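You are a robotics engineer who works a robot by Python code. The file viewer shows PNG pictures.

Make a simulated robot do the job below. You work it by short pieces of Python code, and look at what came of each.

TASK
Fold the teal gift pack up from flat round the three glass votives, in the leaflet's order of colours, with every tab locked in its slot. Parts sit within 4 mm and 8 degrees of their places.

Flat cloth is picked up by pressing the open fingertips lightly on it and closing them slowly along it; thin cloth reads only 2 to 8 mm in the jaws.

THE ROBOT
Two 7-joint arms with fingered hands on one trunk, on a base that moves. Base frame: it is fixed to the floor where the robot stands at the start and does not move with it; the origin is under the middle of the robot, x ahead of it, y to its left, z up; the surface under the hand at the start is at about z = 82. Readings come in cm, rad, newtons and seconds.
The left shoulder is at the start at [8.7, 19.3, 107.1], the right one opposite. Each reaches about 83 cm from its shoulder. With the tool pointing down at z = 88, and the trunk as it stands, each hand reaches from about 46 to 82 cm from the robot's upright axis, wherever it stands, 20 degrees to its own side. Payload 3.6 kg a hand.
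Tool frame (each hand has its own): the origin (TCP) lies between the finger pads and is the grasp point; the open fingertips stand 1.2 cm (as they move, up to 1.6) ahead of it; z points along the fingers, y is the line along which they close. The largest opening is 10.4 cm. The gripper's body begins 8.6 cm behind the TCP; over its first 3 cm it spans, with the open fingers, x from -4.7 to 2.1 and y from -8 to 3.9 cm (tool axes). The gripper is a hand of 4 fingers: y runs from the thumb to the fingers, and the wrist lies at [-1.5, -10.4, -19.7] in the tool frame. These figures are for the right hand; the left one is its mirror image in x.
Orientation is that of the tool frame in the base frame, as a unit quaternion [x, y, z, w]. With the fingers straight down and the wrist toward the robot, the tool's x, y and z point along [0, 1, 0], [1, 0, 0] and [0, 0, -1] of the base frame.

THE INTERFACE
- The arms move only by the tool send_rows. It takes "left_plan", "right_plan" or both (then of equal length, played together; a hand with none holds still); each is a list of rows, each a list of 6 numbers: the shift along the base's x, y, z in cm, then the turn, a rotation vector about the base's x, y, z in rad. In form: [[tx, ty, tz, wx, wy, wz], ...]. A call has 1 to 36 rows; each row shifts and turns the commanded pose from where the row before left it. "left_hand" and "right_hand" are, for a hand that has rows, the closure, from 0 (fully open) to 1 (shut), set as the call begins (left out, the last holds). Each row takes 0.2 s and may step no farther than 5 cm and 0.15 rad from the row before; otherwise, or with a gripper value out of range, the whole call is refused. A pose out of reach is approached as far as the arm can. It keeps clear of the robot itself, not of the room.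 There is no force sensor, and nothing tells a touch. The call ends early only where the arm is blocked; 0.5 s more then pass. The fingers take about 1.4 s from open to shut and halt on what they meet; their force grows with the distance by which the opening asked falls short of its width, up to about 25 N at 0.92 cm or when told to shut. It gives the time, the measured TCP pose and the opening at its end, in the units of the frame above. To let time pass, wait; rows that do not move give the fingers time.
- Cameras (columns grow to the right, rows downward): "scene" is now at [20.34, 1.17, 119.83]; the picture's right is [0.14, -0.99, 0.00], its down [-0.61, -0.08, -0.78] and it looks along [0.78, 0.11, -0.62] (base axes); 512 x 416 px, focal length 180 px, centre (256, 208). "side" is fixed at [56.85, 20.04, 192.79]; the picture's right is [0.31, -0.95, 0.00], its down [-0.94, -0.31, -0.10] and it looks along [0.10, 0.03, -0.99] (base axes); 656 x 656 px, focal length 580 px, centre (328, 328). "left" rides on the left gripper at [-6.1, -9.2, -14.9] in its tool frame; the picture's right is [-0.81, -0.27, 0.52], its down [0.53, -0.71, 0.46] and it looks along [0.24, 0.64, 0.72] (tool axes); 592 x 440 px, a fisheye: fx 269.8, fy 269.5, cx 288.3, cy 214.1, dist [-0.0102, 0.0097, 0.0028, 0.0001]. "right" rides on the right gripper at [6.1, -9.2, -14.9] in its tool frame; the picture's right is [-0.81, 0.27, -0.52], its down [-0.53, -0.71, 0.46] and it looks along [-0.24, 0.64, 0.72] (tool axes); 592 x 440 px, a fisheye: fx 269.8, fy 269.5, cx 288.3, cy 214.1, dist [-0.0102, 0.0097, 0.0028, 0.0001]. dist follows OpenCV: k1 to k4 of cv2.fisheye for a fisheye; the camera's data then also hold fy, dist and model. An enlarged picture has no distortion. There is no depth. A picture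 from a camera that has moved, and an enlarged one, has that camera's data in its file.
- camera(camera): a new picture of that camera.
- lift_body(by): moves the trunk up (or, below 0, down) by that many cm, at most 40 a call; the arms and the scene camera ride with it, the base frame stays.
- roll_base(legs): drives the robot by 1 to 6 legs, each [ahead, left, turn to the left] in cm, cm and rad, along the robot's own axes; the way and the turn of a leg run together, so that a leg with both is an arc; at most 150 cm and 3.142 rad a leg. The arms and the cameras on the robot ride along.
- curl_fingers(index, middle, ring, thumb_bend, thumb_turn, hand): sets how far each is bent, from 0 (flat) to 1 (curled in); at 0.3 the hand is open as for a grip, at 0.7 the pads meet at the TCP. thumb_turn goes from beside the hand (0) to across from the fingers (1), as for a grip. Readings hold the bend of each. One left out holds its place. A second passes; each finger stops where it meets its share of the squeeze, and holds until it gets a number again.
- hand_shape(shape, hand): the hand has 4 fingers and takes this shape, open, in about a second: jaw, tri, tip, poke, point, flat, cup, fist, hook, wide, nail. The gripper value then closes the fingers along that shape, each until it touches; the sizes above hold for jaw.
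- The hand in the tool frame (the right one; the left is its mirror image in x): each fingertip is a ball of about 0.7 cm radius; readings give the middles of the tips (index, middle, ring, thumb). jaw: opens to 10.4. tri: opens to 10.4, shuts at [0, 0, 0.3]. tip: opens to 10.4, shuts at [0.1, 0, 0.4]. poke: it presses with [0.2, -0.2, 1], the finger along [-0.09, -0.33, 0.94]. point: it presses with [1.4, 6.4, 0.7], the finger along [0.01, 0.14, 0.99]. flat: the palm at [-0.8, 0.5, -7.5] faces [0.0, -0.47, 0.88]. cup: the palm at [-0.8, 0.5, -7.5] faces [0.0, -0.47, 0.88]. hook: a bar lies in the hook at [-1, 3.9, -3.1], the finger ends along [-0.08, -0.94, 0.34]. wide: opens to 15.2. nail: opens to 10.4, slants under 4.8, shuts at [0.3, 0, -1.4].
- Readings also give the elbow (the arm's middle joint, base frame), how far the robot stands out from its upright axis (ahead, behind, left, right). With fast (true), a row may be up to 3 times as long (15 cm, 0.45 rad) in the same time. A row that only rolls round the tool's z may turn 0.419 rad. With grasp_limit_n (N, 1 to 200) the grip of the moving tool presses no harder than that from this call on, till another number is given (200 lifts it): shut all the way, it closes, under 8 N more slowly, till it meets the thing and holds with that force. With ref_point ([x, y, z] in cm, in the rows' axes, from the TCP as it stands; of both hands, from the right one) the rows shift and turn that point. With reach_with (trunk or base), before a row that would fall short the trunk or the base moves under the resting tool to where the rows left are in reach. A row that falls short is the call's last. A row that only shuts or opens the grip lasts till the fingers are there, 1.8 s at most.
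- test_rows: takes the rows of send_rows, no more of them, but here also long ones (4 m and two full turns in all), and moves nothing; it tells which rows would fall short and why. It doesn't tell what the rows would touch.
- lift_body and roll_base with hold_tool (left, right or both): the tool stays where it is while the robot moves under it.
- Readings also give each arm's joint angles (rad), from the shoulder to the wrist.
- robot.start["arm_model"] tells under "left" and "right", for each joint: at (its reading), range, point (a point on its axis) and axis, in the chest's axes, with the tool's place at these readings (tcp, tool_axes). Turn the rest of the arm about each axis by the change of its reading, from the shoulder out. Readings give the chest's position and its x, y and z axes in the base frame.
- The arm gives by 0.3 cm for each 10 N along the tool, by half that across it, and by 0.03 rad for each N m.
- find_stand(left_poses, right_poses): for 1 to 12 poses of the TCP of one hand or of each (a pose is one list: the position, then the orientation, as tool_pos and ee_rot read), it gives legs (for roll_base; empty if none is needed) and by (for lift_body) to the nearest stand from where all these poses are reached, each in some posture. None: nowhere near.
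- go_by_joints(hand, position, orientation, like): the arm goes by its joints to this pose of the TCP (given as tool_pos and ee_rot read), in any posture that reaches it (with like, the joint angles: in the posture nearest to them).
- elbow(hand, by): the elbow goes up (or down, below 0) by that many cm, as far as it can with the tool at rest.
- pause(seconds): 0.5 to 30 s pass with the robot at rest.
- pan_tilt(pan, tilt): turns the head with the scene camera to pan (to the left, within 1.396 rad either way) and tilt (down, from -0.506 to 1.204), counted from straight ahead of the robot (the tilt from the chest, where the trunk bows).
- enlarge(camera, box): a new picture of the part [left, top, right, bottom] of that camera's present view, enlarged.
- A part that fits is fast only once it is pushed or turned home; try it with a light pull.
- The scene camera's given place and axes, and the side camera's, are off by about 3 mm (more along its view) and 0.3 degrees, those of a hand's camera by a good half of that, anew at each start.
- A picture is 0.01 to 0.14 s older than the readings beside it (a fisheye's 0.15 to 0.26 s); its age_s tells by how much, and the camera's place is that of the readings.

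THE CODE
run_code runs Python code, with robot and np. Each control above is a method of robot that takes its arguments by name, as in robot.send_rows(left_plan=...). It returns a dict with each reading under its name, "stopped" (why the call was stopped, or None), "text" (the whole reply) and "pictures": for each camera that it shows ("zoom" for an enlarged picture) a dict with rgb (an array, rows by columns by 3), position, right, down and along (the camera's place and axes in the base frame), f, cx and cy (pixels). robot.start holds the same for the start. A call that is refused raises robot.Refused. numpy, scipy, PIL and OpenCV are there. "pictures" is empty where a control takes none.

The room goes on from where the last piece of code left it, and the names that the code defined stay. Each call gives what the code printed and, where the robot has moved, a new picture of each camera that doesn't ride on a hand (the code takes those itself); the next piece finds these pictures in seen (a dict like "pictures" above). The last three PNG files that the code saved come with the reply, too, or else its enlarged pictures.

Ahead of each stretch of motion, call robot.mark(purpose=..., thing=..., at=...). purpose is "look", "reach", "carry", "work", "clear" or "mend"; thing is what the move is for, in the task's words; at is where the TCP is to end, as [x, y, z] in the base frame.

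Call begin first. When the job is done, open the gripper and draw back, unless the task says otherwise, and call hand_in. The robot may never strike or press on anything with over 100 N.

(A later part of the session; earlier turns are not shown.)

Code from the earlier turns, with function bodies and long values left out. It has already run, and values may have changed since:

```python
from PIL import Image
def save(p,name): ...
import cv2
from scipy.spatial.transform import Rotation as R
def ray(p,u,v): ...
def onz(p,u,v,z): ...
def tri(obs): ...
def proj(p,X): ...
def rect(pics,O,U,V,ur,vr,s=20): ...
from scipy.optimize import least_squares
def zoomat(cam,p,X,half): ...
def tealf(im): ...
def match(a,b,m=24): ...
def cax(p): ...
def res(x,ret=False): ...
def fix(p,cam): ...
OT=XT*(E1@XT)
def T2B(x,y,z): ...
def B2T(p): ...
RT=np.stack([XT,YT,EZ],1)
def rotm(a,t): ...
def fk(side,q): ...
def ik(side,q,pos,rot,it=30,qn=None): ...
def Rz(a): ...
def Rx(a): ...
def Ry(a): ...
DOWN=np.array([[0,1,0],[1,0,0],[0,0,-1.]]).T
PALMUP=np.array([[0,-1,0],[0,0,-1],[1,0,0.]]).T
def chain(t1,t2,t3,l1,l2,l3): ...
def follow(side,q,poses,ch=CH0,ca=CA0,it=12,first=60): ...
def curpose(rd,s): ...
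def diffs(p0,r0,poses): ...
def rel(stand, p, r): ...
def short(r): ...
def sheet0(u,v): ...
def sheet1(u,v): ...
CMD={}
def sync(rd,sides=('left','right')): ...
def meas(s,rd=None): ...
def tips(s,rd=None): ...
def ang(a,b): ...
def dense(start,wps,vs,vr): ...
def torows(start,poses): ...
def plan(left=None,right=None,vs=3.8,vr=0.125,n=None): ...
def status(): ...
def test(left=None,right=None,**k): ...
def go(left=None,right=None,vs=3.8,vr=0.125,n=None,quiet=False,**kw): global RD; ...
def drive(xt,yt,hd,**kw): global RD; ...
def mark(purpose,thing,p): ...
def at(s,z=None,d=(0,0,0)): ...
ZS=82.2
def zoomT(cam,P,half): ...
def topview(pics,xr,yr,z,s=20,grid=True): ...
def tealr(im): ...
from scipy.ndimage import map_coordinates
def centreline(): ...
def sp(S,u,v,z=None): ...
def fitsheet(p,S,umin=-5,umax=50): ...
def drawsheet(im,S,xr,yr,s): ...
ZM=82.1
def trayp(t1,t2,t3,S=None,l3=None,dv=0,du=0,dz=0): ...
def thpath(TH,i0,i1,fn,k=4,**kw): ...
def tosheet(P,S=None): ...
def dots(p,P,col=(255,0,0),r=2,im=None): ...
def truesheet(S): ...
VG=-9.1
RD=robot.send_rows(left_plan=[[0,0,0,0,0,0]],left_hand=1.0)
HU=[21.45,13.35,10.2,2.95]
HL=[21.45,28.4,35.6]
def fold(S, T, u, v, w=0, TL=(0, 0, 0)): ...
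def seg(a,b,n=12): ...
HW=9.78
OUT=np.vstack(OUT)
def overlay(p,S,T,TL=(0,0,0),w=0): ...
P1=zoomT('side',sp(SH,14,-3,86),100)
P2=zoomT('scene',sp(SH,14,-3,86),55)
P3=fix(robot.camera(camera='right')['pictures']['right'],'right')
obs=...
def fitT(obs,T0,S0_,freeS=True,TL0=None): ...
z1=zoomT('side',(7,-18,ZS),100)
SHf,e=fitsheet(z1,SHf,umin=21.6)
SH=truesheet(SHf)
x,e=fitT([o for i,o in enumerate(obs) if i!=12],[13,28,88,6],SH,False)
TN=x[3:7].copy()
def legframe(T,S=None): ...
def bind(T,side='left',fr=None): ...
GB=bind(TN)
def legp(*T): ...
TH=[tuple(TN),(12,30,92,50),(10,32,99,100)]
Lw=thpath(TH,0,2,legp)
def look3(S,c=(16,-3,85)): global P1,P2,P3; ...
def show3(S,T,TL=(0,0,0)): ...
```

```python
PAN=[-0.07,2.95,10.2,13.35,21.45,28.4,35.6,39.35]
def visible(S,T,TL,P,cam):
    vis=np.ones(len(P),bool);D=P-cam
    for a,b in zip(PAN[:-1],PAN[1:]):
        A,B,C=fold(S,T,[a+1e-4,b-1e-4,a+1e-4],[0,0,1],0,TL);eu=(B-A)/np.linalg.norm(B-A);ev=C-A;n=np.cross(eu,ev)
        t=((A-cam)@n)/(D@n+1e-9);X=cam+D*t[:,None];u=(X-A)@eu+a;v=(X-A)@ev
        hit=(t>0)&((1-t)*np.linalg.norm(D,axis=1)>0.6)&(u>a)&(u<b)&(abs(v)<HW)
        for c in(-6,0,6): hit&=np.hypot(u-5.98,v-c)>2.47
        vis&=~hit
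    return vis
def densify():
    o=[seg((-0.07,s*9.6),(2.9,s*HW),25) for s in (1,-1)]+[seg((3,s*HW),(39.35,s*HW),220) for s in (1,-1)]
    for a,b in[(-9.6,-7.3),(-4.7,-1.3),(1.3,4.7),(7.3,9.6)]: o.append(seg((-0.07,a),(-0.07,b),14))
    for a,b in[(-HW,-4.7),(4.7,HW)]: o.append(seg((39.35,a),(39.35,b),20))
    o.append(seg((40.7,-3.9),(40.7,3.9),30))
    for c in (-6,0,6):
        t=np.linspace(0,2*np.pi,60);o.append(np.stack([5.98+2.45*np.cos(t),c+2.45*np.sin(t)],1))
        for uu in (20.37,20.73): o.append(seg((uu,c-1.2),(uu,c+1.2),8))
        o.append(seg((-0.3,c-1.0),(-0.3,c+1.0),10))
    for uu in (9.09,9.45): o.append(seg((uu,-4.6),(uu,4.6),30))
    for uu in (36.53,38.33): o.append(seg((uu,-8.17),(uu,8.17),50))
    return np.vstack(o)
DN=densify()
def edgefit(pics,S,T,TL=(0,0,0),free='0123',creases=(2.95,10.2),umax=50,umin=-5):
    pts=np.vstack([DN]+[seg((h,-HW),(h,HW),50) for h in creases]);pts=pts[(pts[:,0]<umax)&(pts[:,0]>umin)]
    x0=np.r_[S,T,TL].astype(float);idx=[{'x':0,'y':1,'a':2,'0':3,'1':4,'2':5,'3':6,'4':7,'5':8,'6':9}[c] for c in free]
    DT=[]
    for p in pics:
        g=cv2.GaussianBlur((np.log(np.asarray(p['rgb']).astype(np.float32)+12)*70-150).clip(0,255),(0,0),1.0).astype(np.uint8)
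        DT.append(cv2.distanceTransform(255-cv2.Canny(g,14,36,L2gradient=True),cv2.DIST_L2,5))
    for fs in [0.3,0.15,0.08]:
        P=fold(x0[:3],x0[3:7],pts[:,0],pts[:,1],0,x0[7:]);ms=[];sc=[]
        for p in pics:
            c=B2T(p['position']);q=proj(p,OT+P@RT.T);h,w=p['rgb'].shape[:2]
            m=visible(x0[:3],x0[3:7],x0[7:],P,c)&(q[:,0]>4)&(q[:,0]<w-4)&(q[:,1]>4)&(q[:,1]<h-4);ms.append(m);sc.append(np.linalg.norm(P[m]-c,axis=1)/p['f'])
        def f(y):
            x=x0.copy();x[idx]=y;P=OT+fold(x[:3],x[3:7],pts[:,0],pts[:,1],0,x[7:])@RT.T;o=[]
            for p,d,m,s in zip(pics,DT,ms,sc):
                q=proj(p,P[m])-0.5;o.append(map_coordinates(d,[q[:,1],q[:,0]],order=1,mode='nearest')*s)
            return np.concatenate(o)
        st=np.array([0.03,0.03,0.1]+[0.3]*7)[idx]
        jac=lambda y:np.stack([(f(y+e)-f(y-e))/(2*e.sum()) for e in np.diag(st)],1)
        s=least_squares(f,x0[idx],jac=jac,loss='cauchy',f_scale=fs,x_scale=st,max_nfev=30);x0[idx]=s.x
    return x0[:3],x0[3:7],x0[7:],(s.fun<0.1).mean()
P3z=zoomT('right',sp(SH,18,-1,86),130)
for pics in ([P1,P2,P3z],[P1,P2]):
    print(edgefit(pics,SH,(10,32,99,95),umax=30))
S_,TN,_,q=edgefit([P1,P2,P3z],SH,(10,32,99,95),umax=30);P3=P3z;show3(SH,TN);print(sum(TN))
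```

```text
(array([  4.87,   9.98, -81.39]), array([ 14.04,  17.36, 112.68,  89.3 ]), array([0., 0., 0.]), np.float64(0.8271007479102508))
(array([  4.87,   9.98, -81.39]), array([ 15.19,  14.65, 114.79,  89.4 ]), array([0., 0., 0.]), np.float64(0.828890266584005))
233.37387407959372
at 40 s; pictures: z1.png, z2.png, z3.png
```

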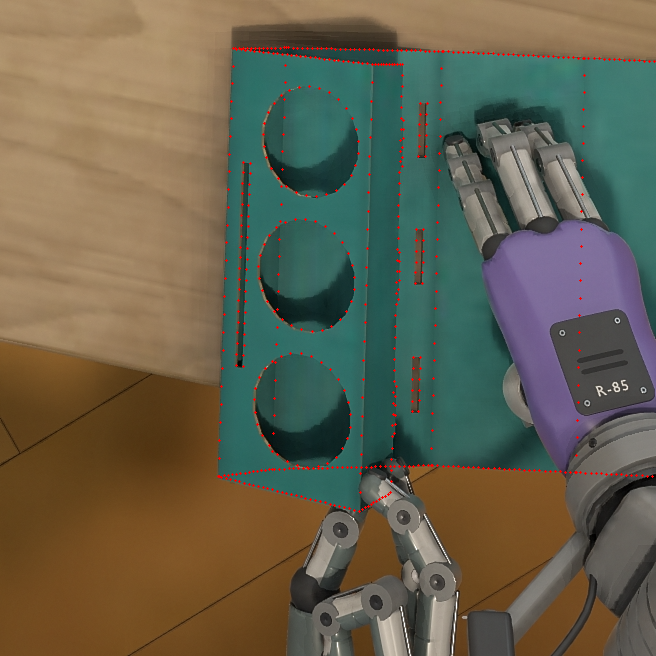

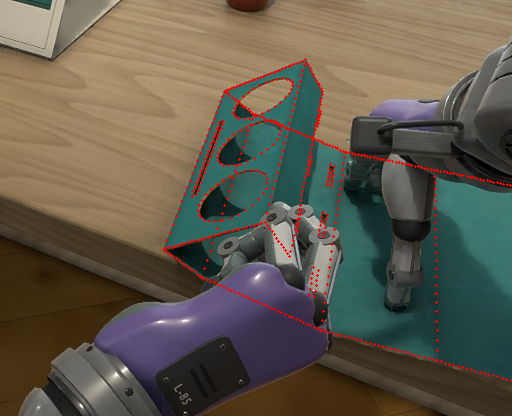

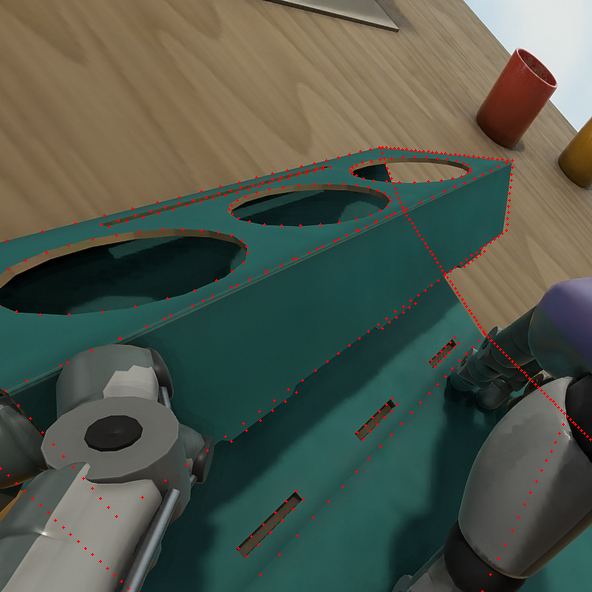

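```python
GB=bind(TN);print('grip offset',GB[0],np.degrees(R.from_matrix(GB[1]).as_rotvec()))
TH=[tuple(TN),(6,42,108,100),(0,68,99,105)]
Lw=thpath(TH,0,2,legp)
print(tosheet(fold(SH,TH[-1],[-0.3,2.95],[0,0])))
if test(left=Lw):
    mark('work','teal gift pack',Lw[-1][0])
    go(left=Lw,vs=0.8,vr=0.09);print(RD['left_fingertips'],RD['left_bend'])
look3(SH,(17,-2,84));P3=zoomT('right',sp(SH,18,-1,84),130)
for T0 in [TH[-1],(8,55,108,97),(14,45,115,92)]:
    S_,T_,_,q=edgefit([P1,P2,P3],SH,T0,umax=30);print(T_,sum(T_),q)
show3(SH,T_)
```

```text
grip offset [ 0.13 -0.01  0.08] [ 0.38 -0.38  9.2 ]
[[19.12 -0.   83.4 ]
 [19.23 -0.   86.65]]
test 7 rows: every row is in reach
t 44.5 rows 9
left pos [ -1.24 -10.33  85.48] dev [-0.06  0.01 -0.06] rotdev [-0.02  0.23  0.05] w 0.0 q [ 1.87  0.57 -1.88  2.08 -0.56 -0.77  0.11]
right pos [  8.06 -14.19  83.3 ] dev [-0.04 -0.13  0.52] rotdev [ 0.11 -0.32 -0.06] w 9.35 q [ 2.13  0.78 -1.67  1.79 -2.22  1.11 -2.01]
[[-0.85, 0.49, 0.48], [0.92, 0.59, 0.3], [2.54, -0.45, -6.6], [0.12, -0.45, 0.3]] [0.69, 0.7, 1.0, 0.7, 1.0]
[ -0.09  76.34  87.1  112.66] 276.01674813725805 0.5392941176470588
[ 21.11  39.19 127.56  88.63] 276.49407050440107 0.8627180899908172
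[ 21.12  39.2  127.58  88.68] 276.5771576065441 0.8659269533055941
at 47 s; pictures: scene, side, z1.png, z2.png, z3.png
```

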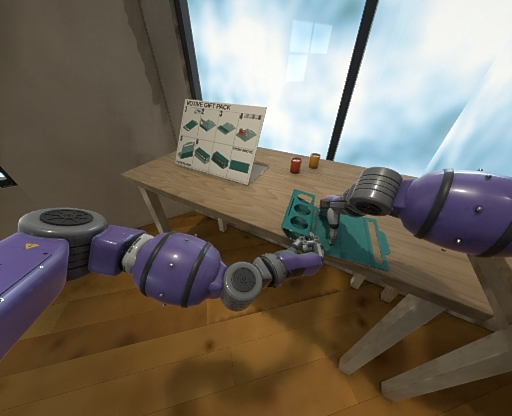

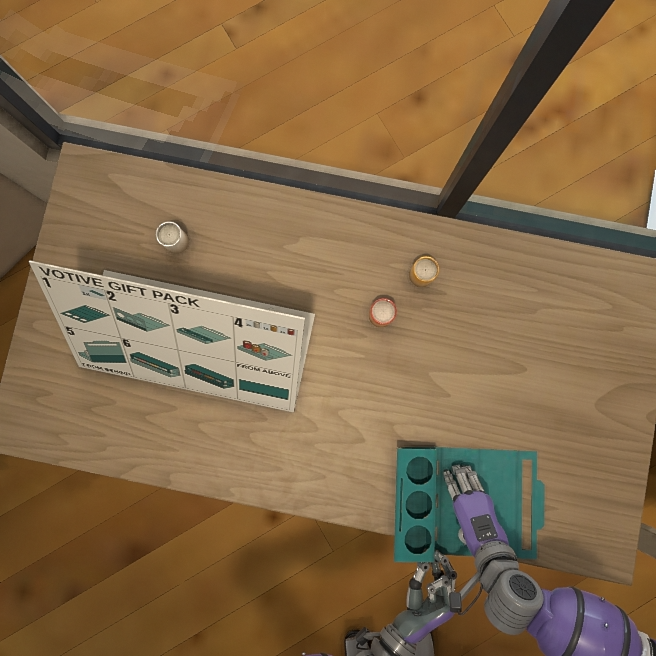

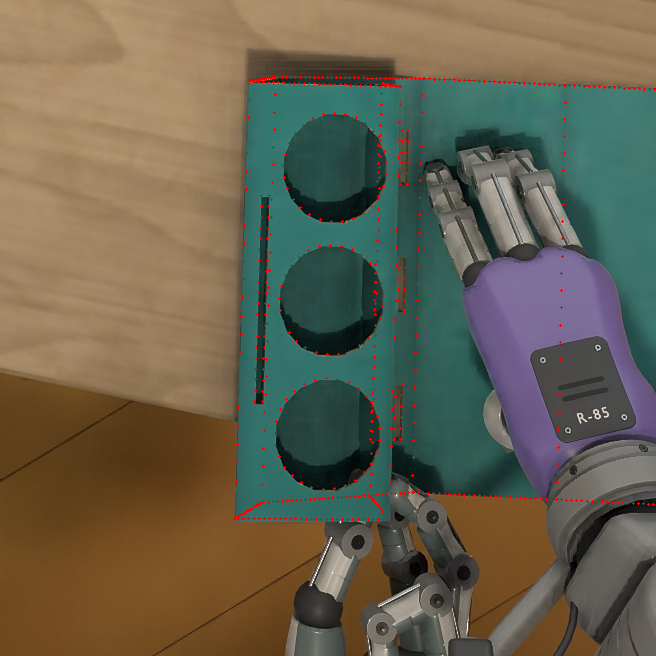

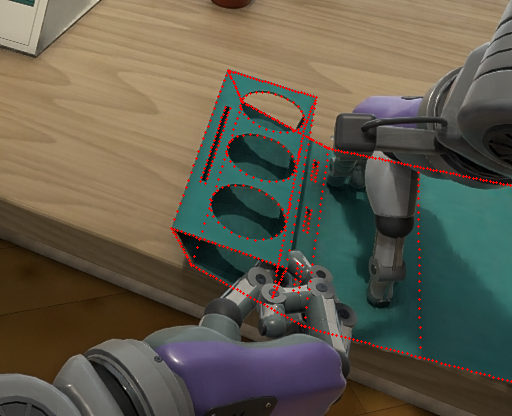

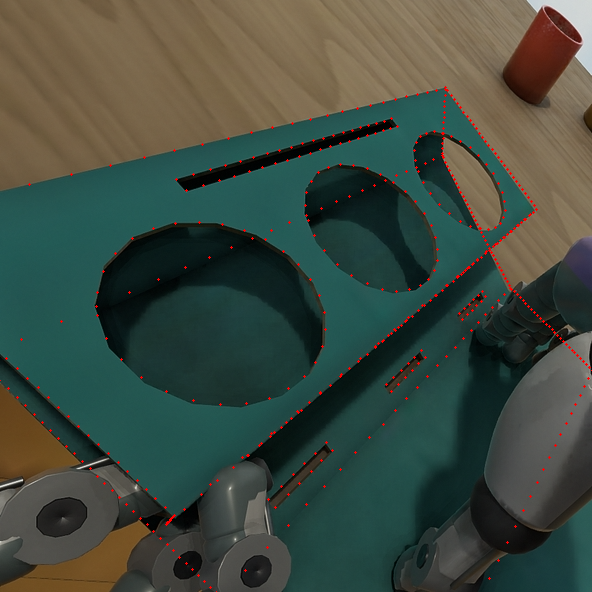

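```python
TN=T_.copy();GB=bind(TN);print('grip offset',GB[0],np.degrees(R.from_matrix(GB[1]).as_rotvec()))
Tt=(0,82,90,97)
print(tosheet(fold(SH,TN,[-0.3,2.95,5.98],[0,0,0])),tosheet(fold(SH,Tt,[-0.3,2.95,5.98],[0,0,0])))
mark('work','teal gift pack',legp(*Tt)[0])
go(left=[legp(*Tt)],n=4)
Rp=Rz(47)@DOWN@Rx(-1.0)
ti=np.array([0.56,5.77,0.33])
hole=sp(SH,17.3,6,ZS+0.7)
pH=hole-Rp@ti
Rw=[at('right',85.5)+(1.5,),(CMD['right'][0]*[1,1,0]+[0,0,89.3],Rz(30)@DOWN),(pH+[0,0,6.8],Rp)]
print(tosheet(pH+Rp@np.array([0,-5.9,0.2])))
test(right=Rw+[(pH,Rp)])
```

```text
grip offset [-0.   -0.19  0.08] [ 0.36 -0.4   4.62]
[[19.14 -0.   83.53]
 [19.52 -0.   86.76]
 [16.51  0.   87.18]] [[20.15 -0.   82.98]
 [20.09 -0.   86.23]
 [17.09  0.   85.81]]
t 48.5 rows 4
left pos [ -1.09 -11.16  85.17] dev [-0.03 -0.09  0.2 ] rotdev [ 0.19  0.1  -0.17] w 0.0 q [ 1.76  0.57 -1.81  2.04 -0.71 -0.74  0.24]
right pos [  8.09 -14.21  83.31] dev [-0.01 -0.15  0.53] rotdev [ 0.02 -0.25 -0.06] w 9.38 q [ 2.14  0.78 -1.67  1.79 -2.22  1.11 -2.01]
[[24.99 -2.8  82.83]]
test 8 rows: every row is in reach
at 49 s; pictures: scene, side
```

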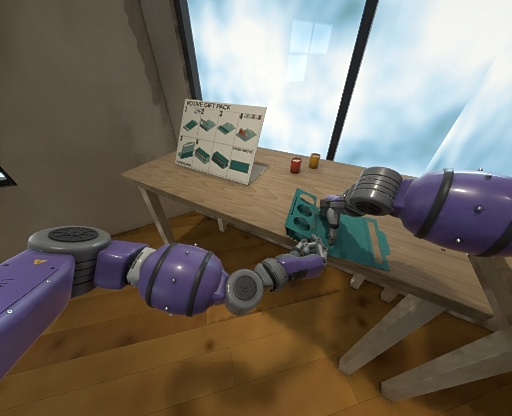

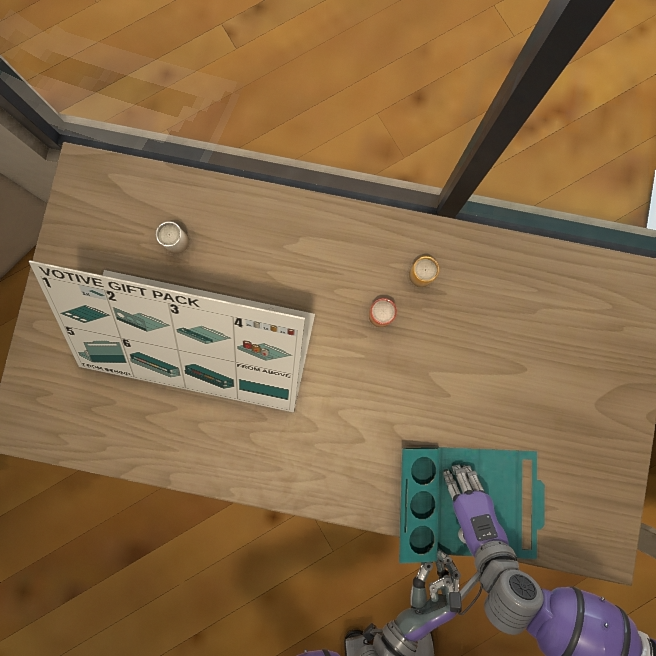

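```python
look3(SH,(17,-2,84));P3=zoomT('right',sp(SH,18,-1,84),130)
S_,T_,_,q=edgefit([P1,P2,P3],SH,(21,58,114,78),umax=30);print('before',T_,sum(T_),q)
mark('reach','teal gift pack',pH)
go(right=Rw,vs=2.5)
RD=robot.curl_fingers(middle=1.0,ring=1.0,hand='right');print(RD['right_fingertips'],RD['right_bend'])
look3(SH,(17,-2,84));P3=zoomT('right',sp(SH,18,0,84),130)
z1=zoomT('side',(7,-18,ZS),100);Sf,e=fitsheet(z1,SHf,umin=21.6);print(SH,truesheet(Sf),e)
S_,T_,TL_,q=edgefit([P1,P2,P3],truesheet(Sf),T_,free='xya0123',umax=30);print(S_,T_,sum(T_),q)
show3(S_,T_)
```

```text
before [ 22.37  53.15 120.67  77.29] 273.4773175147641 0.876770538243626
t 54.7 rows 7
left pos [ -1.03 -11.12  85.09] dev [ 0.04 -0.05  0.12] rotdev [-0.06  0.25 -0.09] w 0.0 q [ 1.76  0.56 -1.8   2.04 -0.71 -0.74  0.24]
right pos [  9.87 -10.96  89.82] dev [ 0.   -0.13 -0.11] rotdev [ 0.01 -0.17 -0.08] w 10.16 q [ 2.21  0.73 -1.56  1.58 -1.82  1.   -2.67]
[[0.56, 5.77, 0.33], [-0.98, 0.97, -0.3], [-2.77, 1.09, -0.35], [0.01, -5.94, 0.19]] [0.3, 0.71, 0.7, 0.33, 0.97]
[  4.87   9.98 -81.39] [  4.47   9.58 -79.81] 0.0065709036
[  4.41   9.8  -79.8 ] [ 17.66  51.5  120.66  72.24] 262.0626978182024 0.8324396782841823
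at 56 s; pictures: scene, side, z1.png, z2.png, z3.png
```

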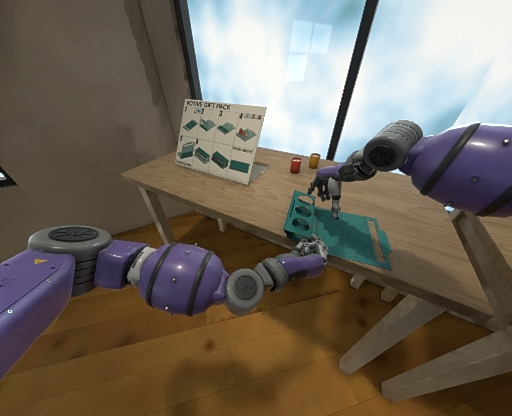

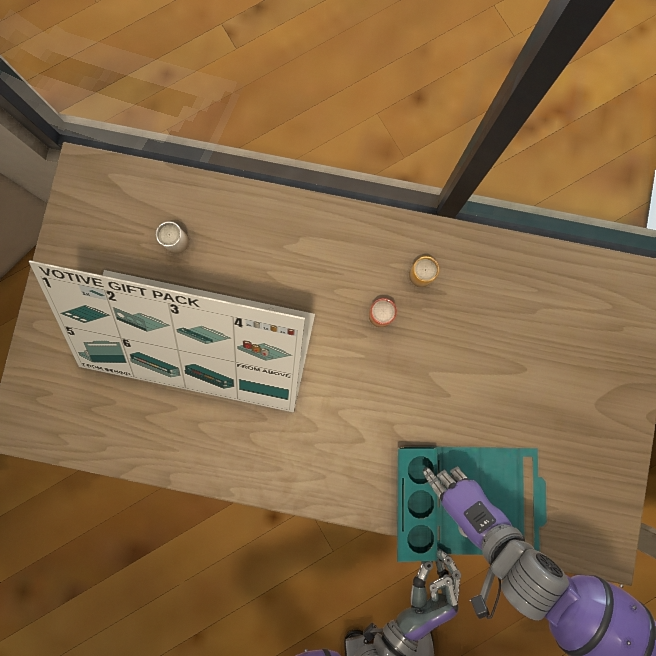

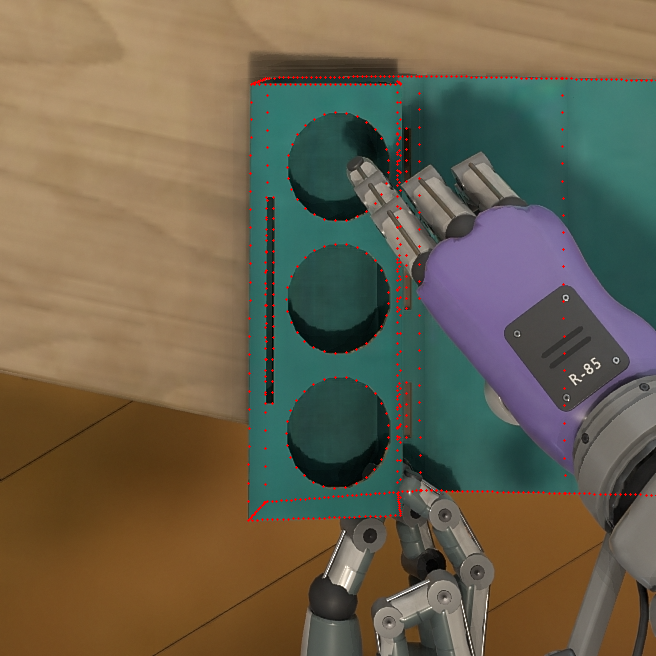

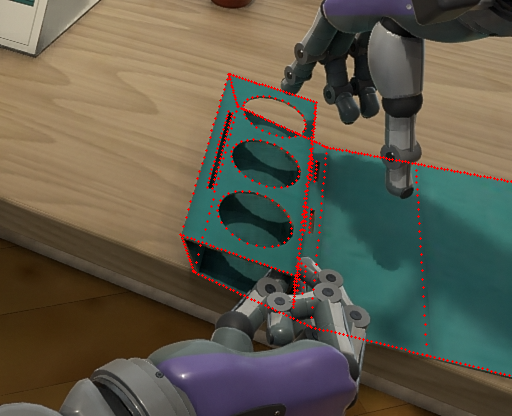

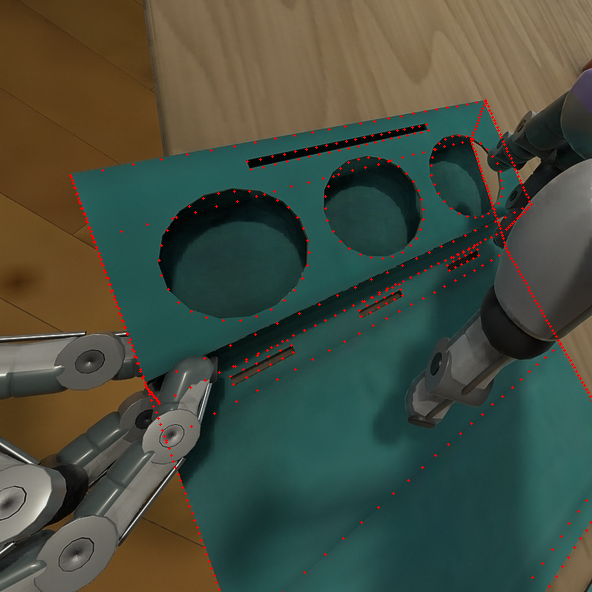

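```python
RD=robot.pause(seconds=0.5);print(RD['right_fingertips'],RD['right_bend'],RD['left_fingertips'])
hc=fold(S_,T_,[5.98],[6])[0];print('hole',hc,tosheet(hc,S_),'tip',tips('right')[0],tosheet(tips('right'),S_))
save(zoomT('scene',sp(SH,19,2,88),45),'z1.png')
save(zoomT('left',sp(SH,18,-6,84),110),'z2.png')
```

```text
[[0.58, 5.93, 0.33], [-0.96, -0.85, -1.7], [-2.52, -0.88, -1.48], [0.16, -5.87, 0.18]] [0.3, 0.8, 0.78, 0.33, 0.97] [[-0.97, 0.46, 0.39], [1.12, 0.49, 0.32], [2.54, -0.45, -6.6], [0.13, -0.63, 0.26]]
hole [13.28 -5.64 86.78] [[16.77  6.   86.78]] tip [13.49 -6.23 89.63] [[17.39  6.09 89.63]
 [22.69  1.54 91.52]
 [23.95  2.45 91.31]
 [24.76 -3.13 89.54]]
at 57 s; pictures: scene, side, z1.png, z2.png
```

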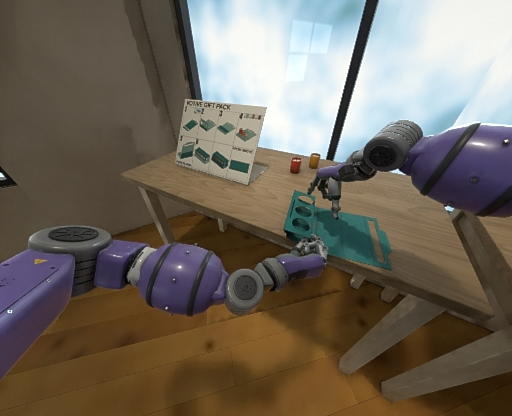

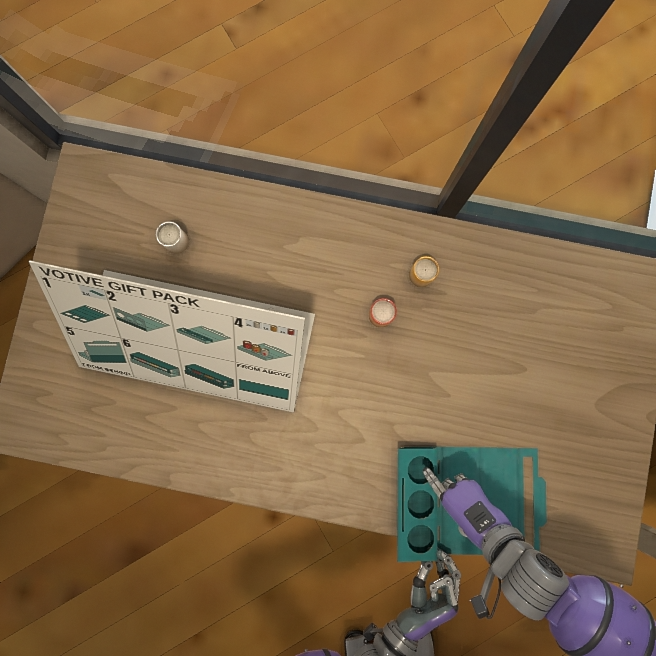

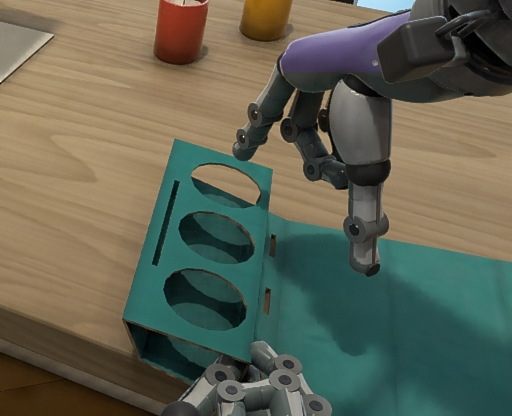

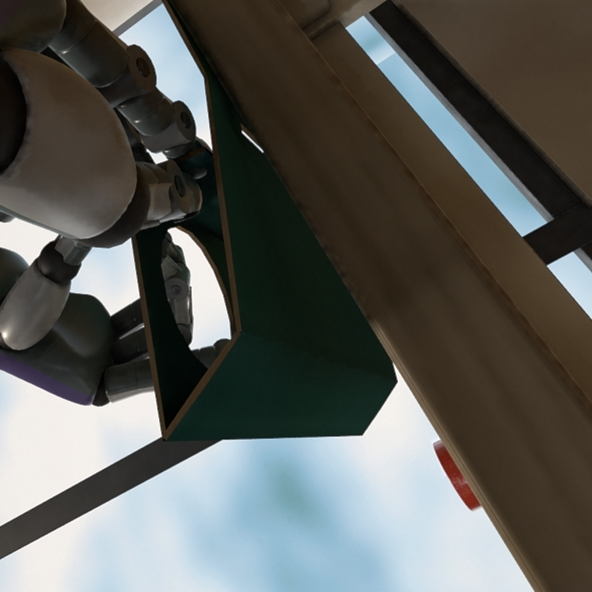

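```python
SH=S_.copy()
tipg=sp(SH,16.6,6.3,ZS+0.7);pH=tipg-Rp@np.array([0.57,5.85,0.33])
mark('reach','teal gift pack',pH)
go(right=[(pH+[0,0,5.5],Rp),(pH+[0,0,2.6],Rp)],n=7);print(RD['right_fingertips'],RD['right_bend'])
save(zoomT('scene',sp(SH,19,2,86),45),'z1.png')
save(zoomT('left',sp(SH,18,-6,84),110),'z2.png')
```

```text
t 58.6 rows 7
left pos [ -1.03 -11.13  85.09] dev [ 0.04 -0.06  0.12] rotdev [ 0.02  0.18 -0.18] w 0.0 q [ 1.76  0.56 -1.8   2.03 -0.71 -0.74  0.24]
right pos [  9.95 -10.1   85.86] dev [-0.02 -0.01  0.13] rotdev [ 0.01 -0.17 -0.19] w 10.29 q [ 2.14  0.7  -1.59  1.57 -1.9   0.93 -2.63]
[[0.58, 5.93, 0.33], [-1.05, -1.05, -5.51], [-2.4, -1.71, -5.54], [0.16, -5.87, 0.18]] [0.3, 0.98, 0.96, 0.33, 0.97]
at 59 s; pictures: scene, side, z1.png, z2.png
```

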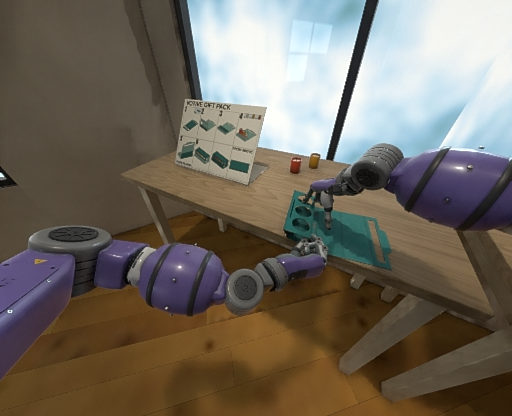

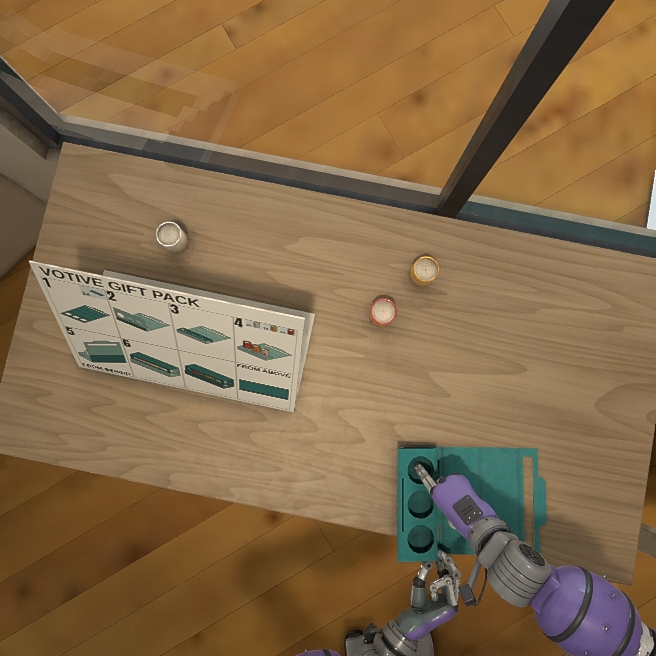

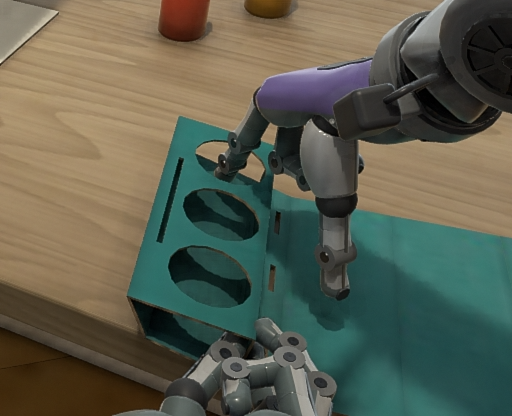

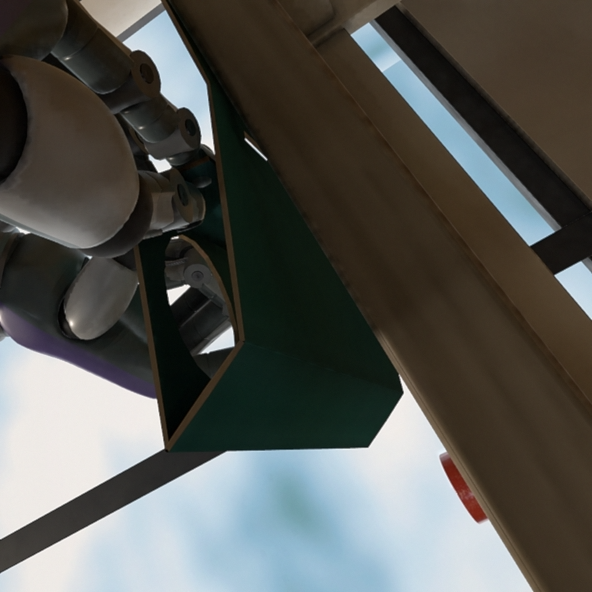

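```python
mark('work','teal gift pack',pH)
pl,rl=CMD['left']
go(right=[(pH*[1,1,0]+[0,0,82.85],Rp)],left=[(pl+[0,0,-0.05],rl),(pl+[0,0,-0.3],rl)],n=7);print(RD['right_fingertips'],RD['left_fingertips'],tips('right')[:,2])
def look4(S,c=(18,-2,84)):
    global P1,P2,P3,P4
    P1=zoomT('side',sp(S,*c),85);P2=zoomT('scene',sp(S,*c),50);P3=zoomT('right',sp(S,18,-1,84),130);P4=zoomT('left',sp(S,18,-9,84),95)
def mosaic(ims,name,h=520):
    ims=[cv2.resize(np.asarray(i).astype(np.uint8),(int(i.shape[1]*h/i.shape[0]),h),interpolation=cv2.INTER_AREA) for i in ims]
    Image.fromarray(np.hstack(ims)).save(name)
look4(SH)
S_,T_,TL_,q=edgefit([P1,P2,P3,P4],SH,(0,75,100,92),free='xya0123',umax=41);print(S_,T_,sum(T_),q)
mosaic([overlay(P1,S_,T_),overlay(P2,S_,T_)],'z1.png',600);mosaic([overlay(P3,S_,T_),overlay(P4,S_,T_)],'z2.png',592);mosaic([P3['rgb'],P4['rgb']],'z3.png',592)
```

```text
t 61.2 rows 7
left pos [ -1.1  -11.25  84.61] dev [-0.04 -0.18 -0.06] rotdev [-0.14  0.09 -0.17] w 0.0 q [ 1.74  0.56 -1.8   2.03 -0.73 -0.74  0.25]
right pos [  9.93 -10.22  83.09] dev [-0.05 -0.13  0.24] rotdev [ 0.11  0.04 -0.08] w 10.39 q [ 2.09  0.7  -1.6   1.55 -1.93  0.89 -2.63]
[[0.58, 5.93, 0.33], [-0.91, -0.74, -5.75], [-2.5, -0.94, -6.28], [-0.01, -5.96, 0.24]] [[-0.96, 0.43, 0.42], [1.05, 0.53, 0.3], [2.54, -0.45, -6.6], [0.03, -0.54, 0.34]] [82.87 88.82 89.35 82.74]
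[  3.47   8.9  -76.73] [  2.39  49.94 120.01  89.32] 261.6577561130646 0.7491052254831783
at 61 s; pictures: scene, side, z1.png, z2.png, z3.png
```

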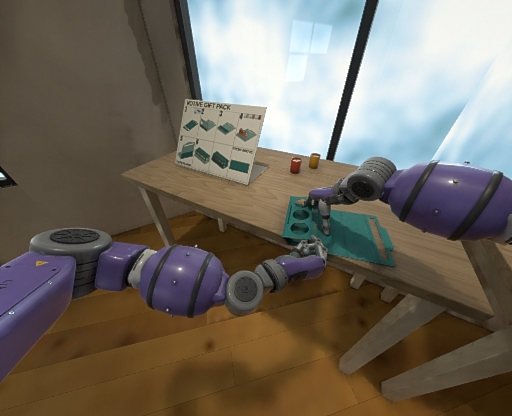

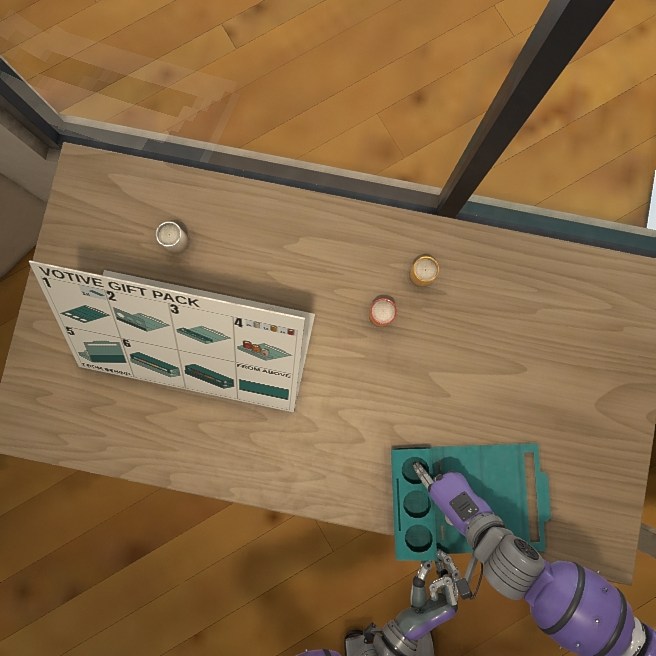

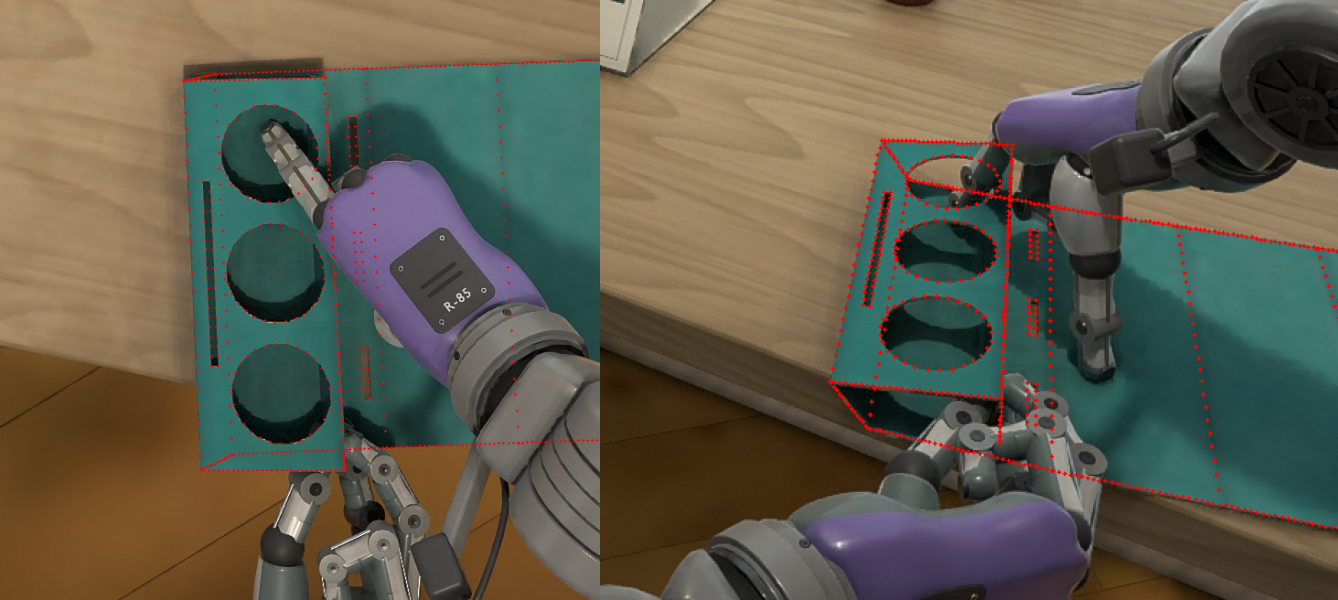

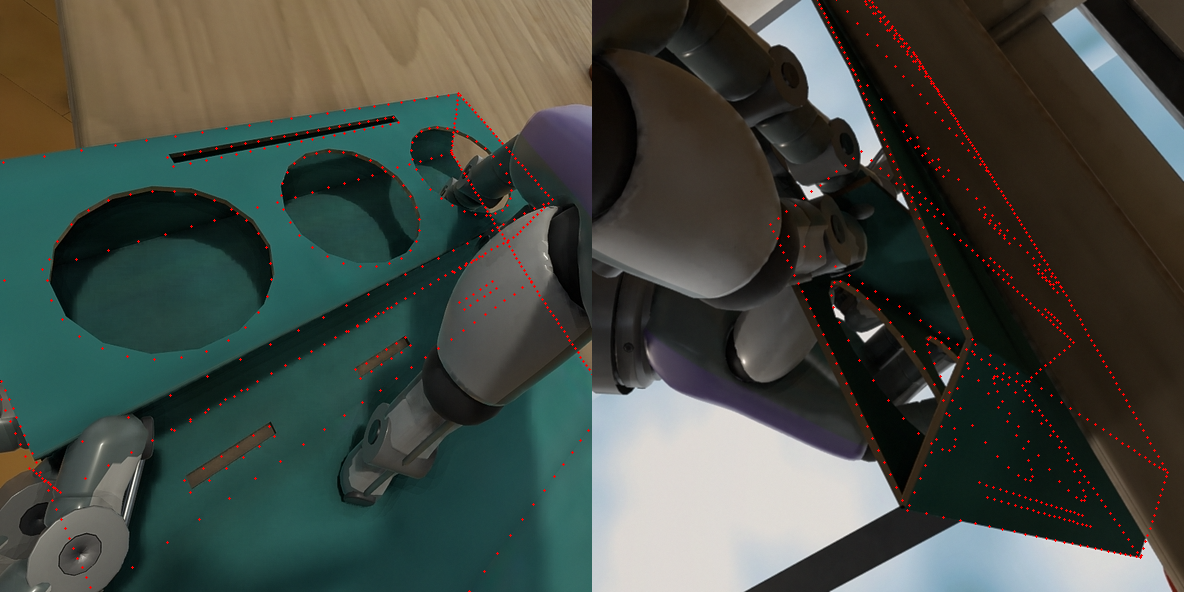

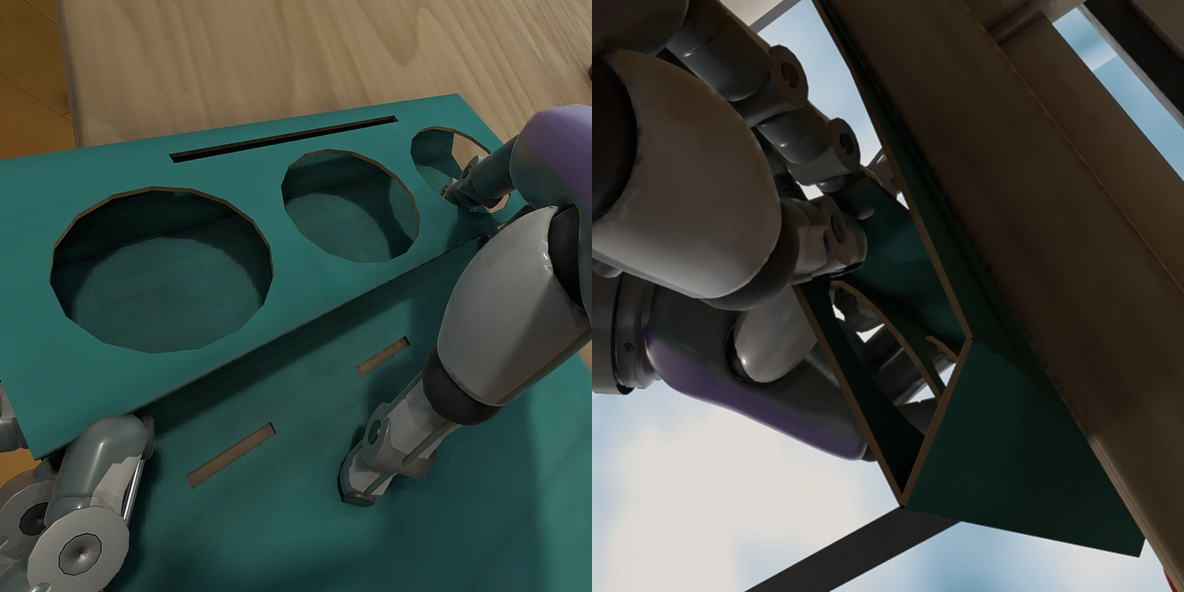

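```python
S_,T_,TL_,q=edgefit([P1,P2,P3],S_,(0,52,120,89),free='xya123',umax=41);print(S_,T_,sum(T_),q)
SH=S_.copy();TN=T_.copy();GB=bind(TN);print('grip offset',GB[0],np.degrees(R.from_matrix(GB[1]).as_rotvec()))
print('right tips',tosheet(tips('right')))
TH=[tuple(TN),(0,68,106,89.3),(0,85,91,89.3)]
Lw=thpath(TH,0,2,legp,k=2)
for T in TH: print(tosheet(fold(SH,T,[-0.3,5.98],[0,0])).ravel())
mark('work','teal gift pack',Lw[-1][0])
pr,rr=CMD['right']
go(left=Lw,right=[(pr+[0,0,-0.1],rr@Rx(0.8),0.5),(pr+[0,0,-0.1],rr@Rx(0.8))],n=7);print(RD['left_fingertips'],tips('right')[:,2])
look4(SH)
S_,T_,TL_,q=edgefit([P1,P2,P3],SH,TH[-1],free='xya123',umax=41);print(S_,T_,sum(T_),q)
mosaic([overlay(P1,S_,T_),overlay(P2,S_,T_)],'z1.png',600);mosaic([overlay(P3,S_,T_),overlay(P4,S_,T_)],'z2.png',592);mosaic([P3['rgb'],P4['rgb']],'z3.png',592)
```

```text
[  3.39   9.25 -76.74] [  0.    60.37 110.33  89.83] 260.52470061385446 0.7470459518599563
grip offset [-0.04 -0.42  0.1 ] [-4.27 -0.61 13.11]
right tips [[16.68  6.51 82.87]
 [21.68  1.7  88.82]
 [23.12  2.41 89.35]
 [23.76 -3.06 82.74]]
[19.48 -0.   82.8  15.96 -0.   85.52]
[19.76 -0.   82.55 16.37 -0.   85.46]
[20.57  0.   82.5  17.29  0.   85.53]
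t 63.1 rows 7
left pos [ -0.71 -12.22  84.36] dev [ 0.07  0.06 -0.07] rotdev [-0.18  0.11  0.27] w 0.0 q [ 1.81  0.51 -1.86  2.02 -0.61 -0.79  0.16]
right pos [  9.92 -10.32  83.09] dev [-0.05 -0.23  0.34] rotdev [-0.08 -0.27 -0.19] w 10.42 q [ 2.09  0.69 -1.6   1.54 -1.93  0.9  -2.64]
[[-1.06, 0.42, 0.47], [0.77, 0.64, 0.28], [2.54, -0.45, -6.6], [-0.14, -0.6, 0.28]] [82.79 88.88 89.38 82.9 ]
[  2.46   9.64 -73.9 ] [ 0.   85.42 93.86 94.9 ] 274.17917200741874 0.7364520611394164
at 63 s; pictures: scene, side, z1.png, z2.png, z3.png
```

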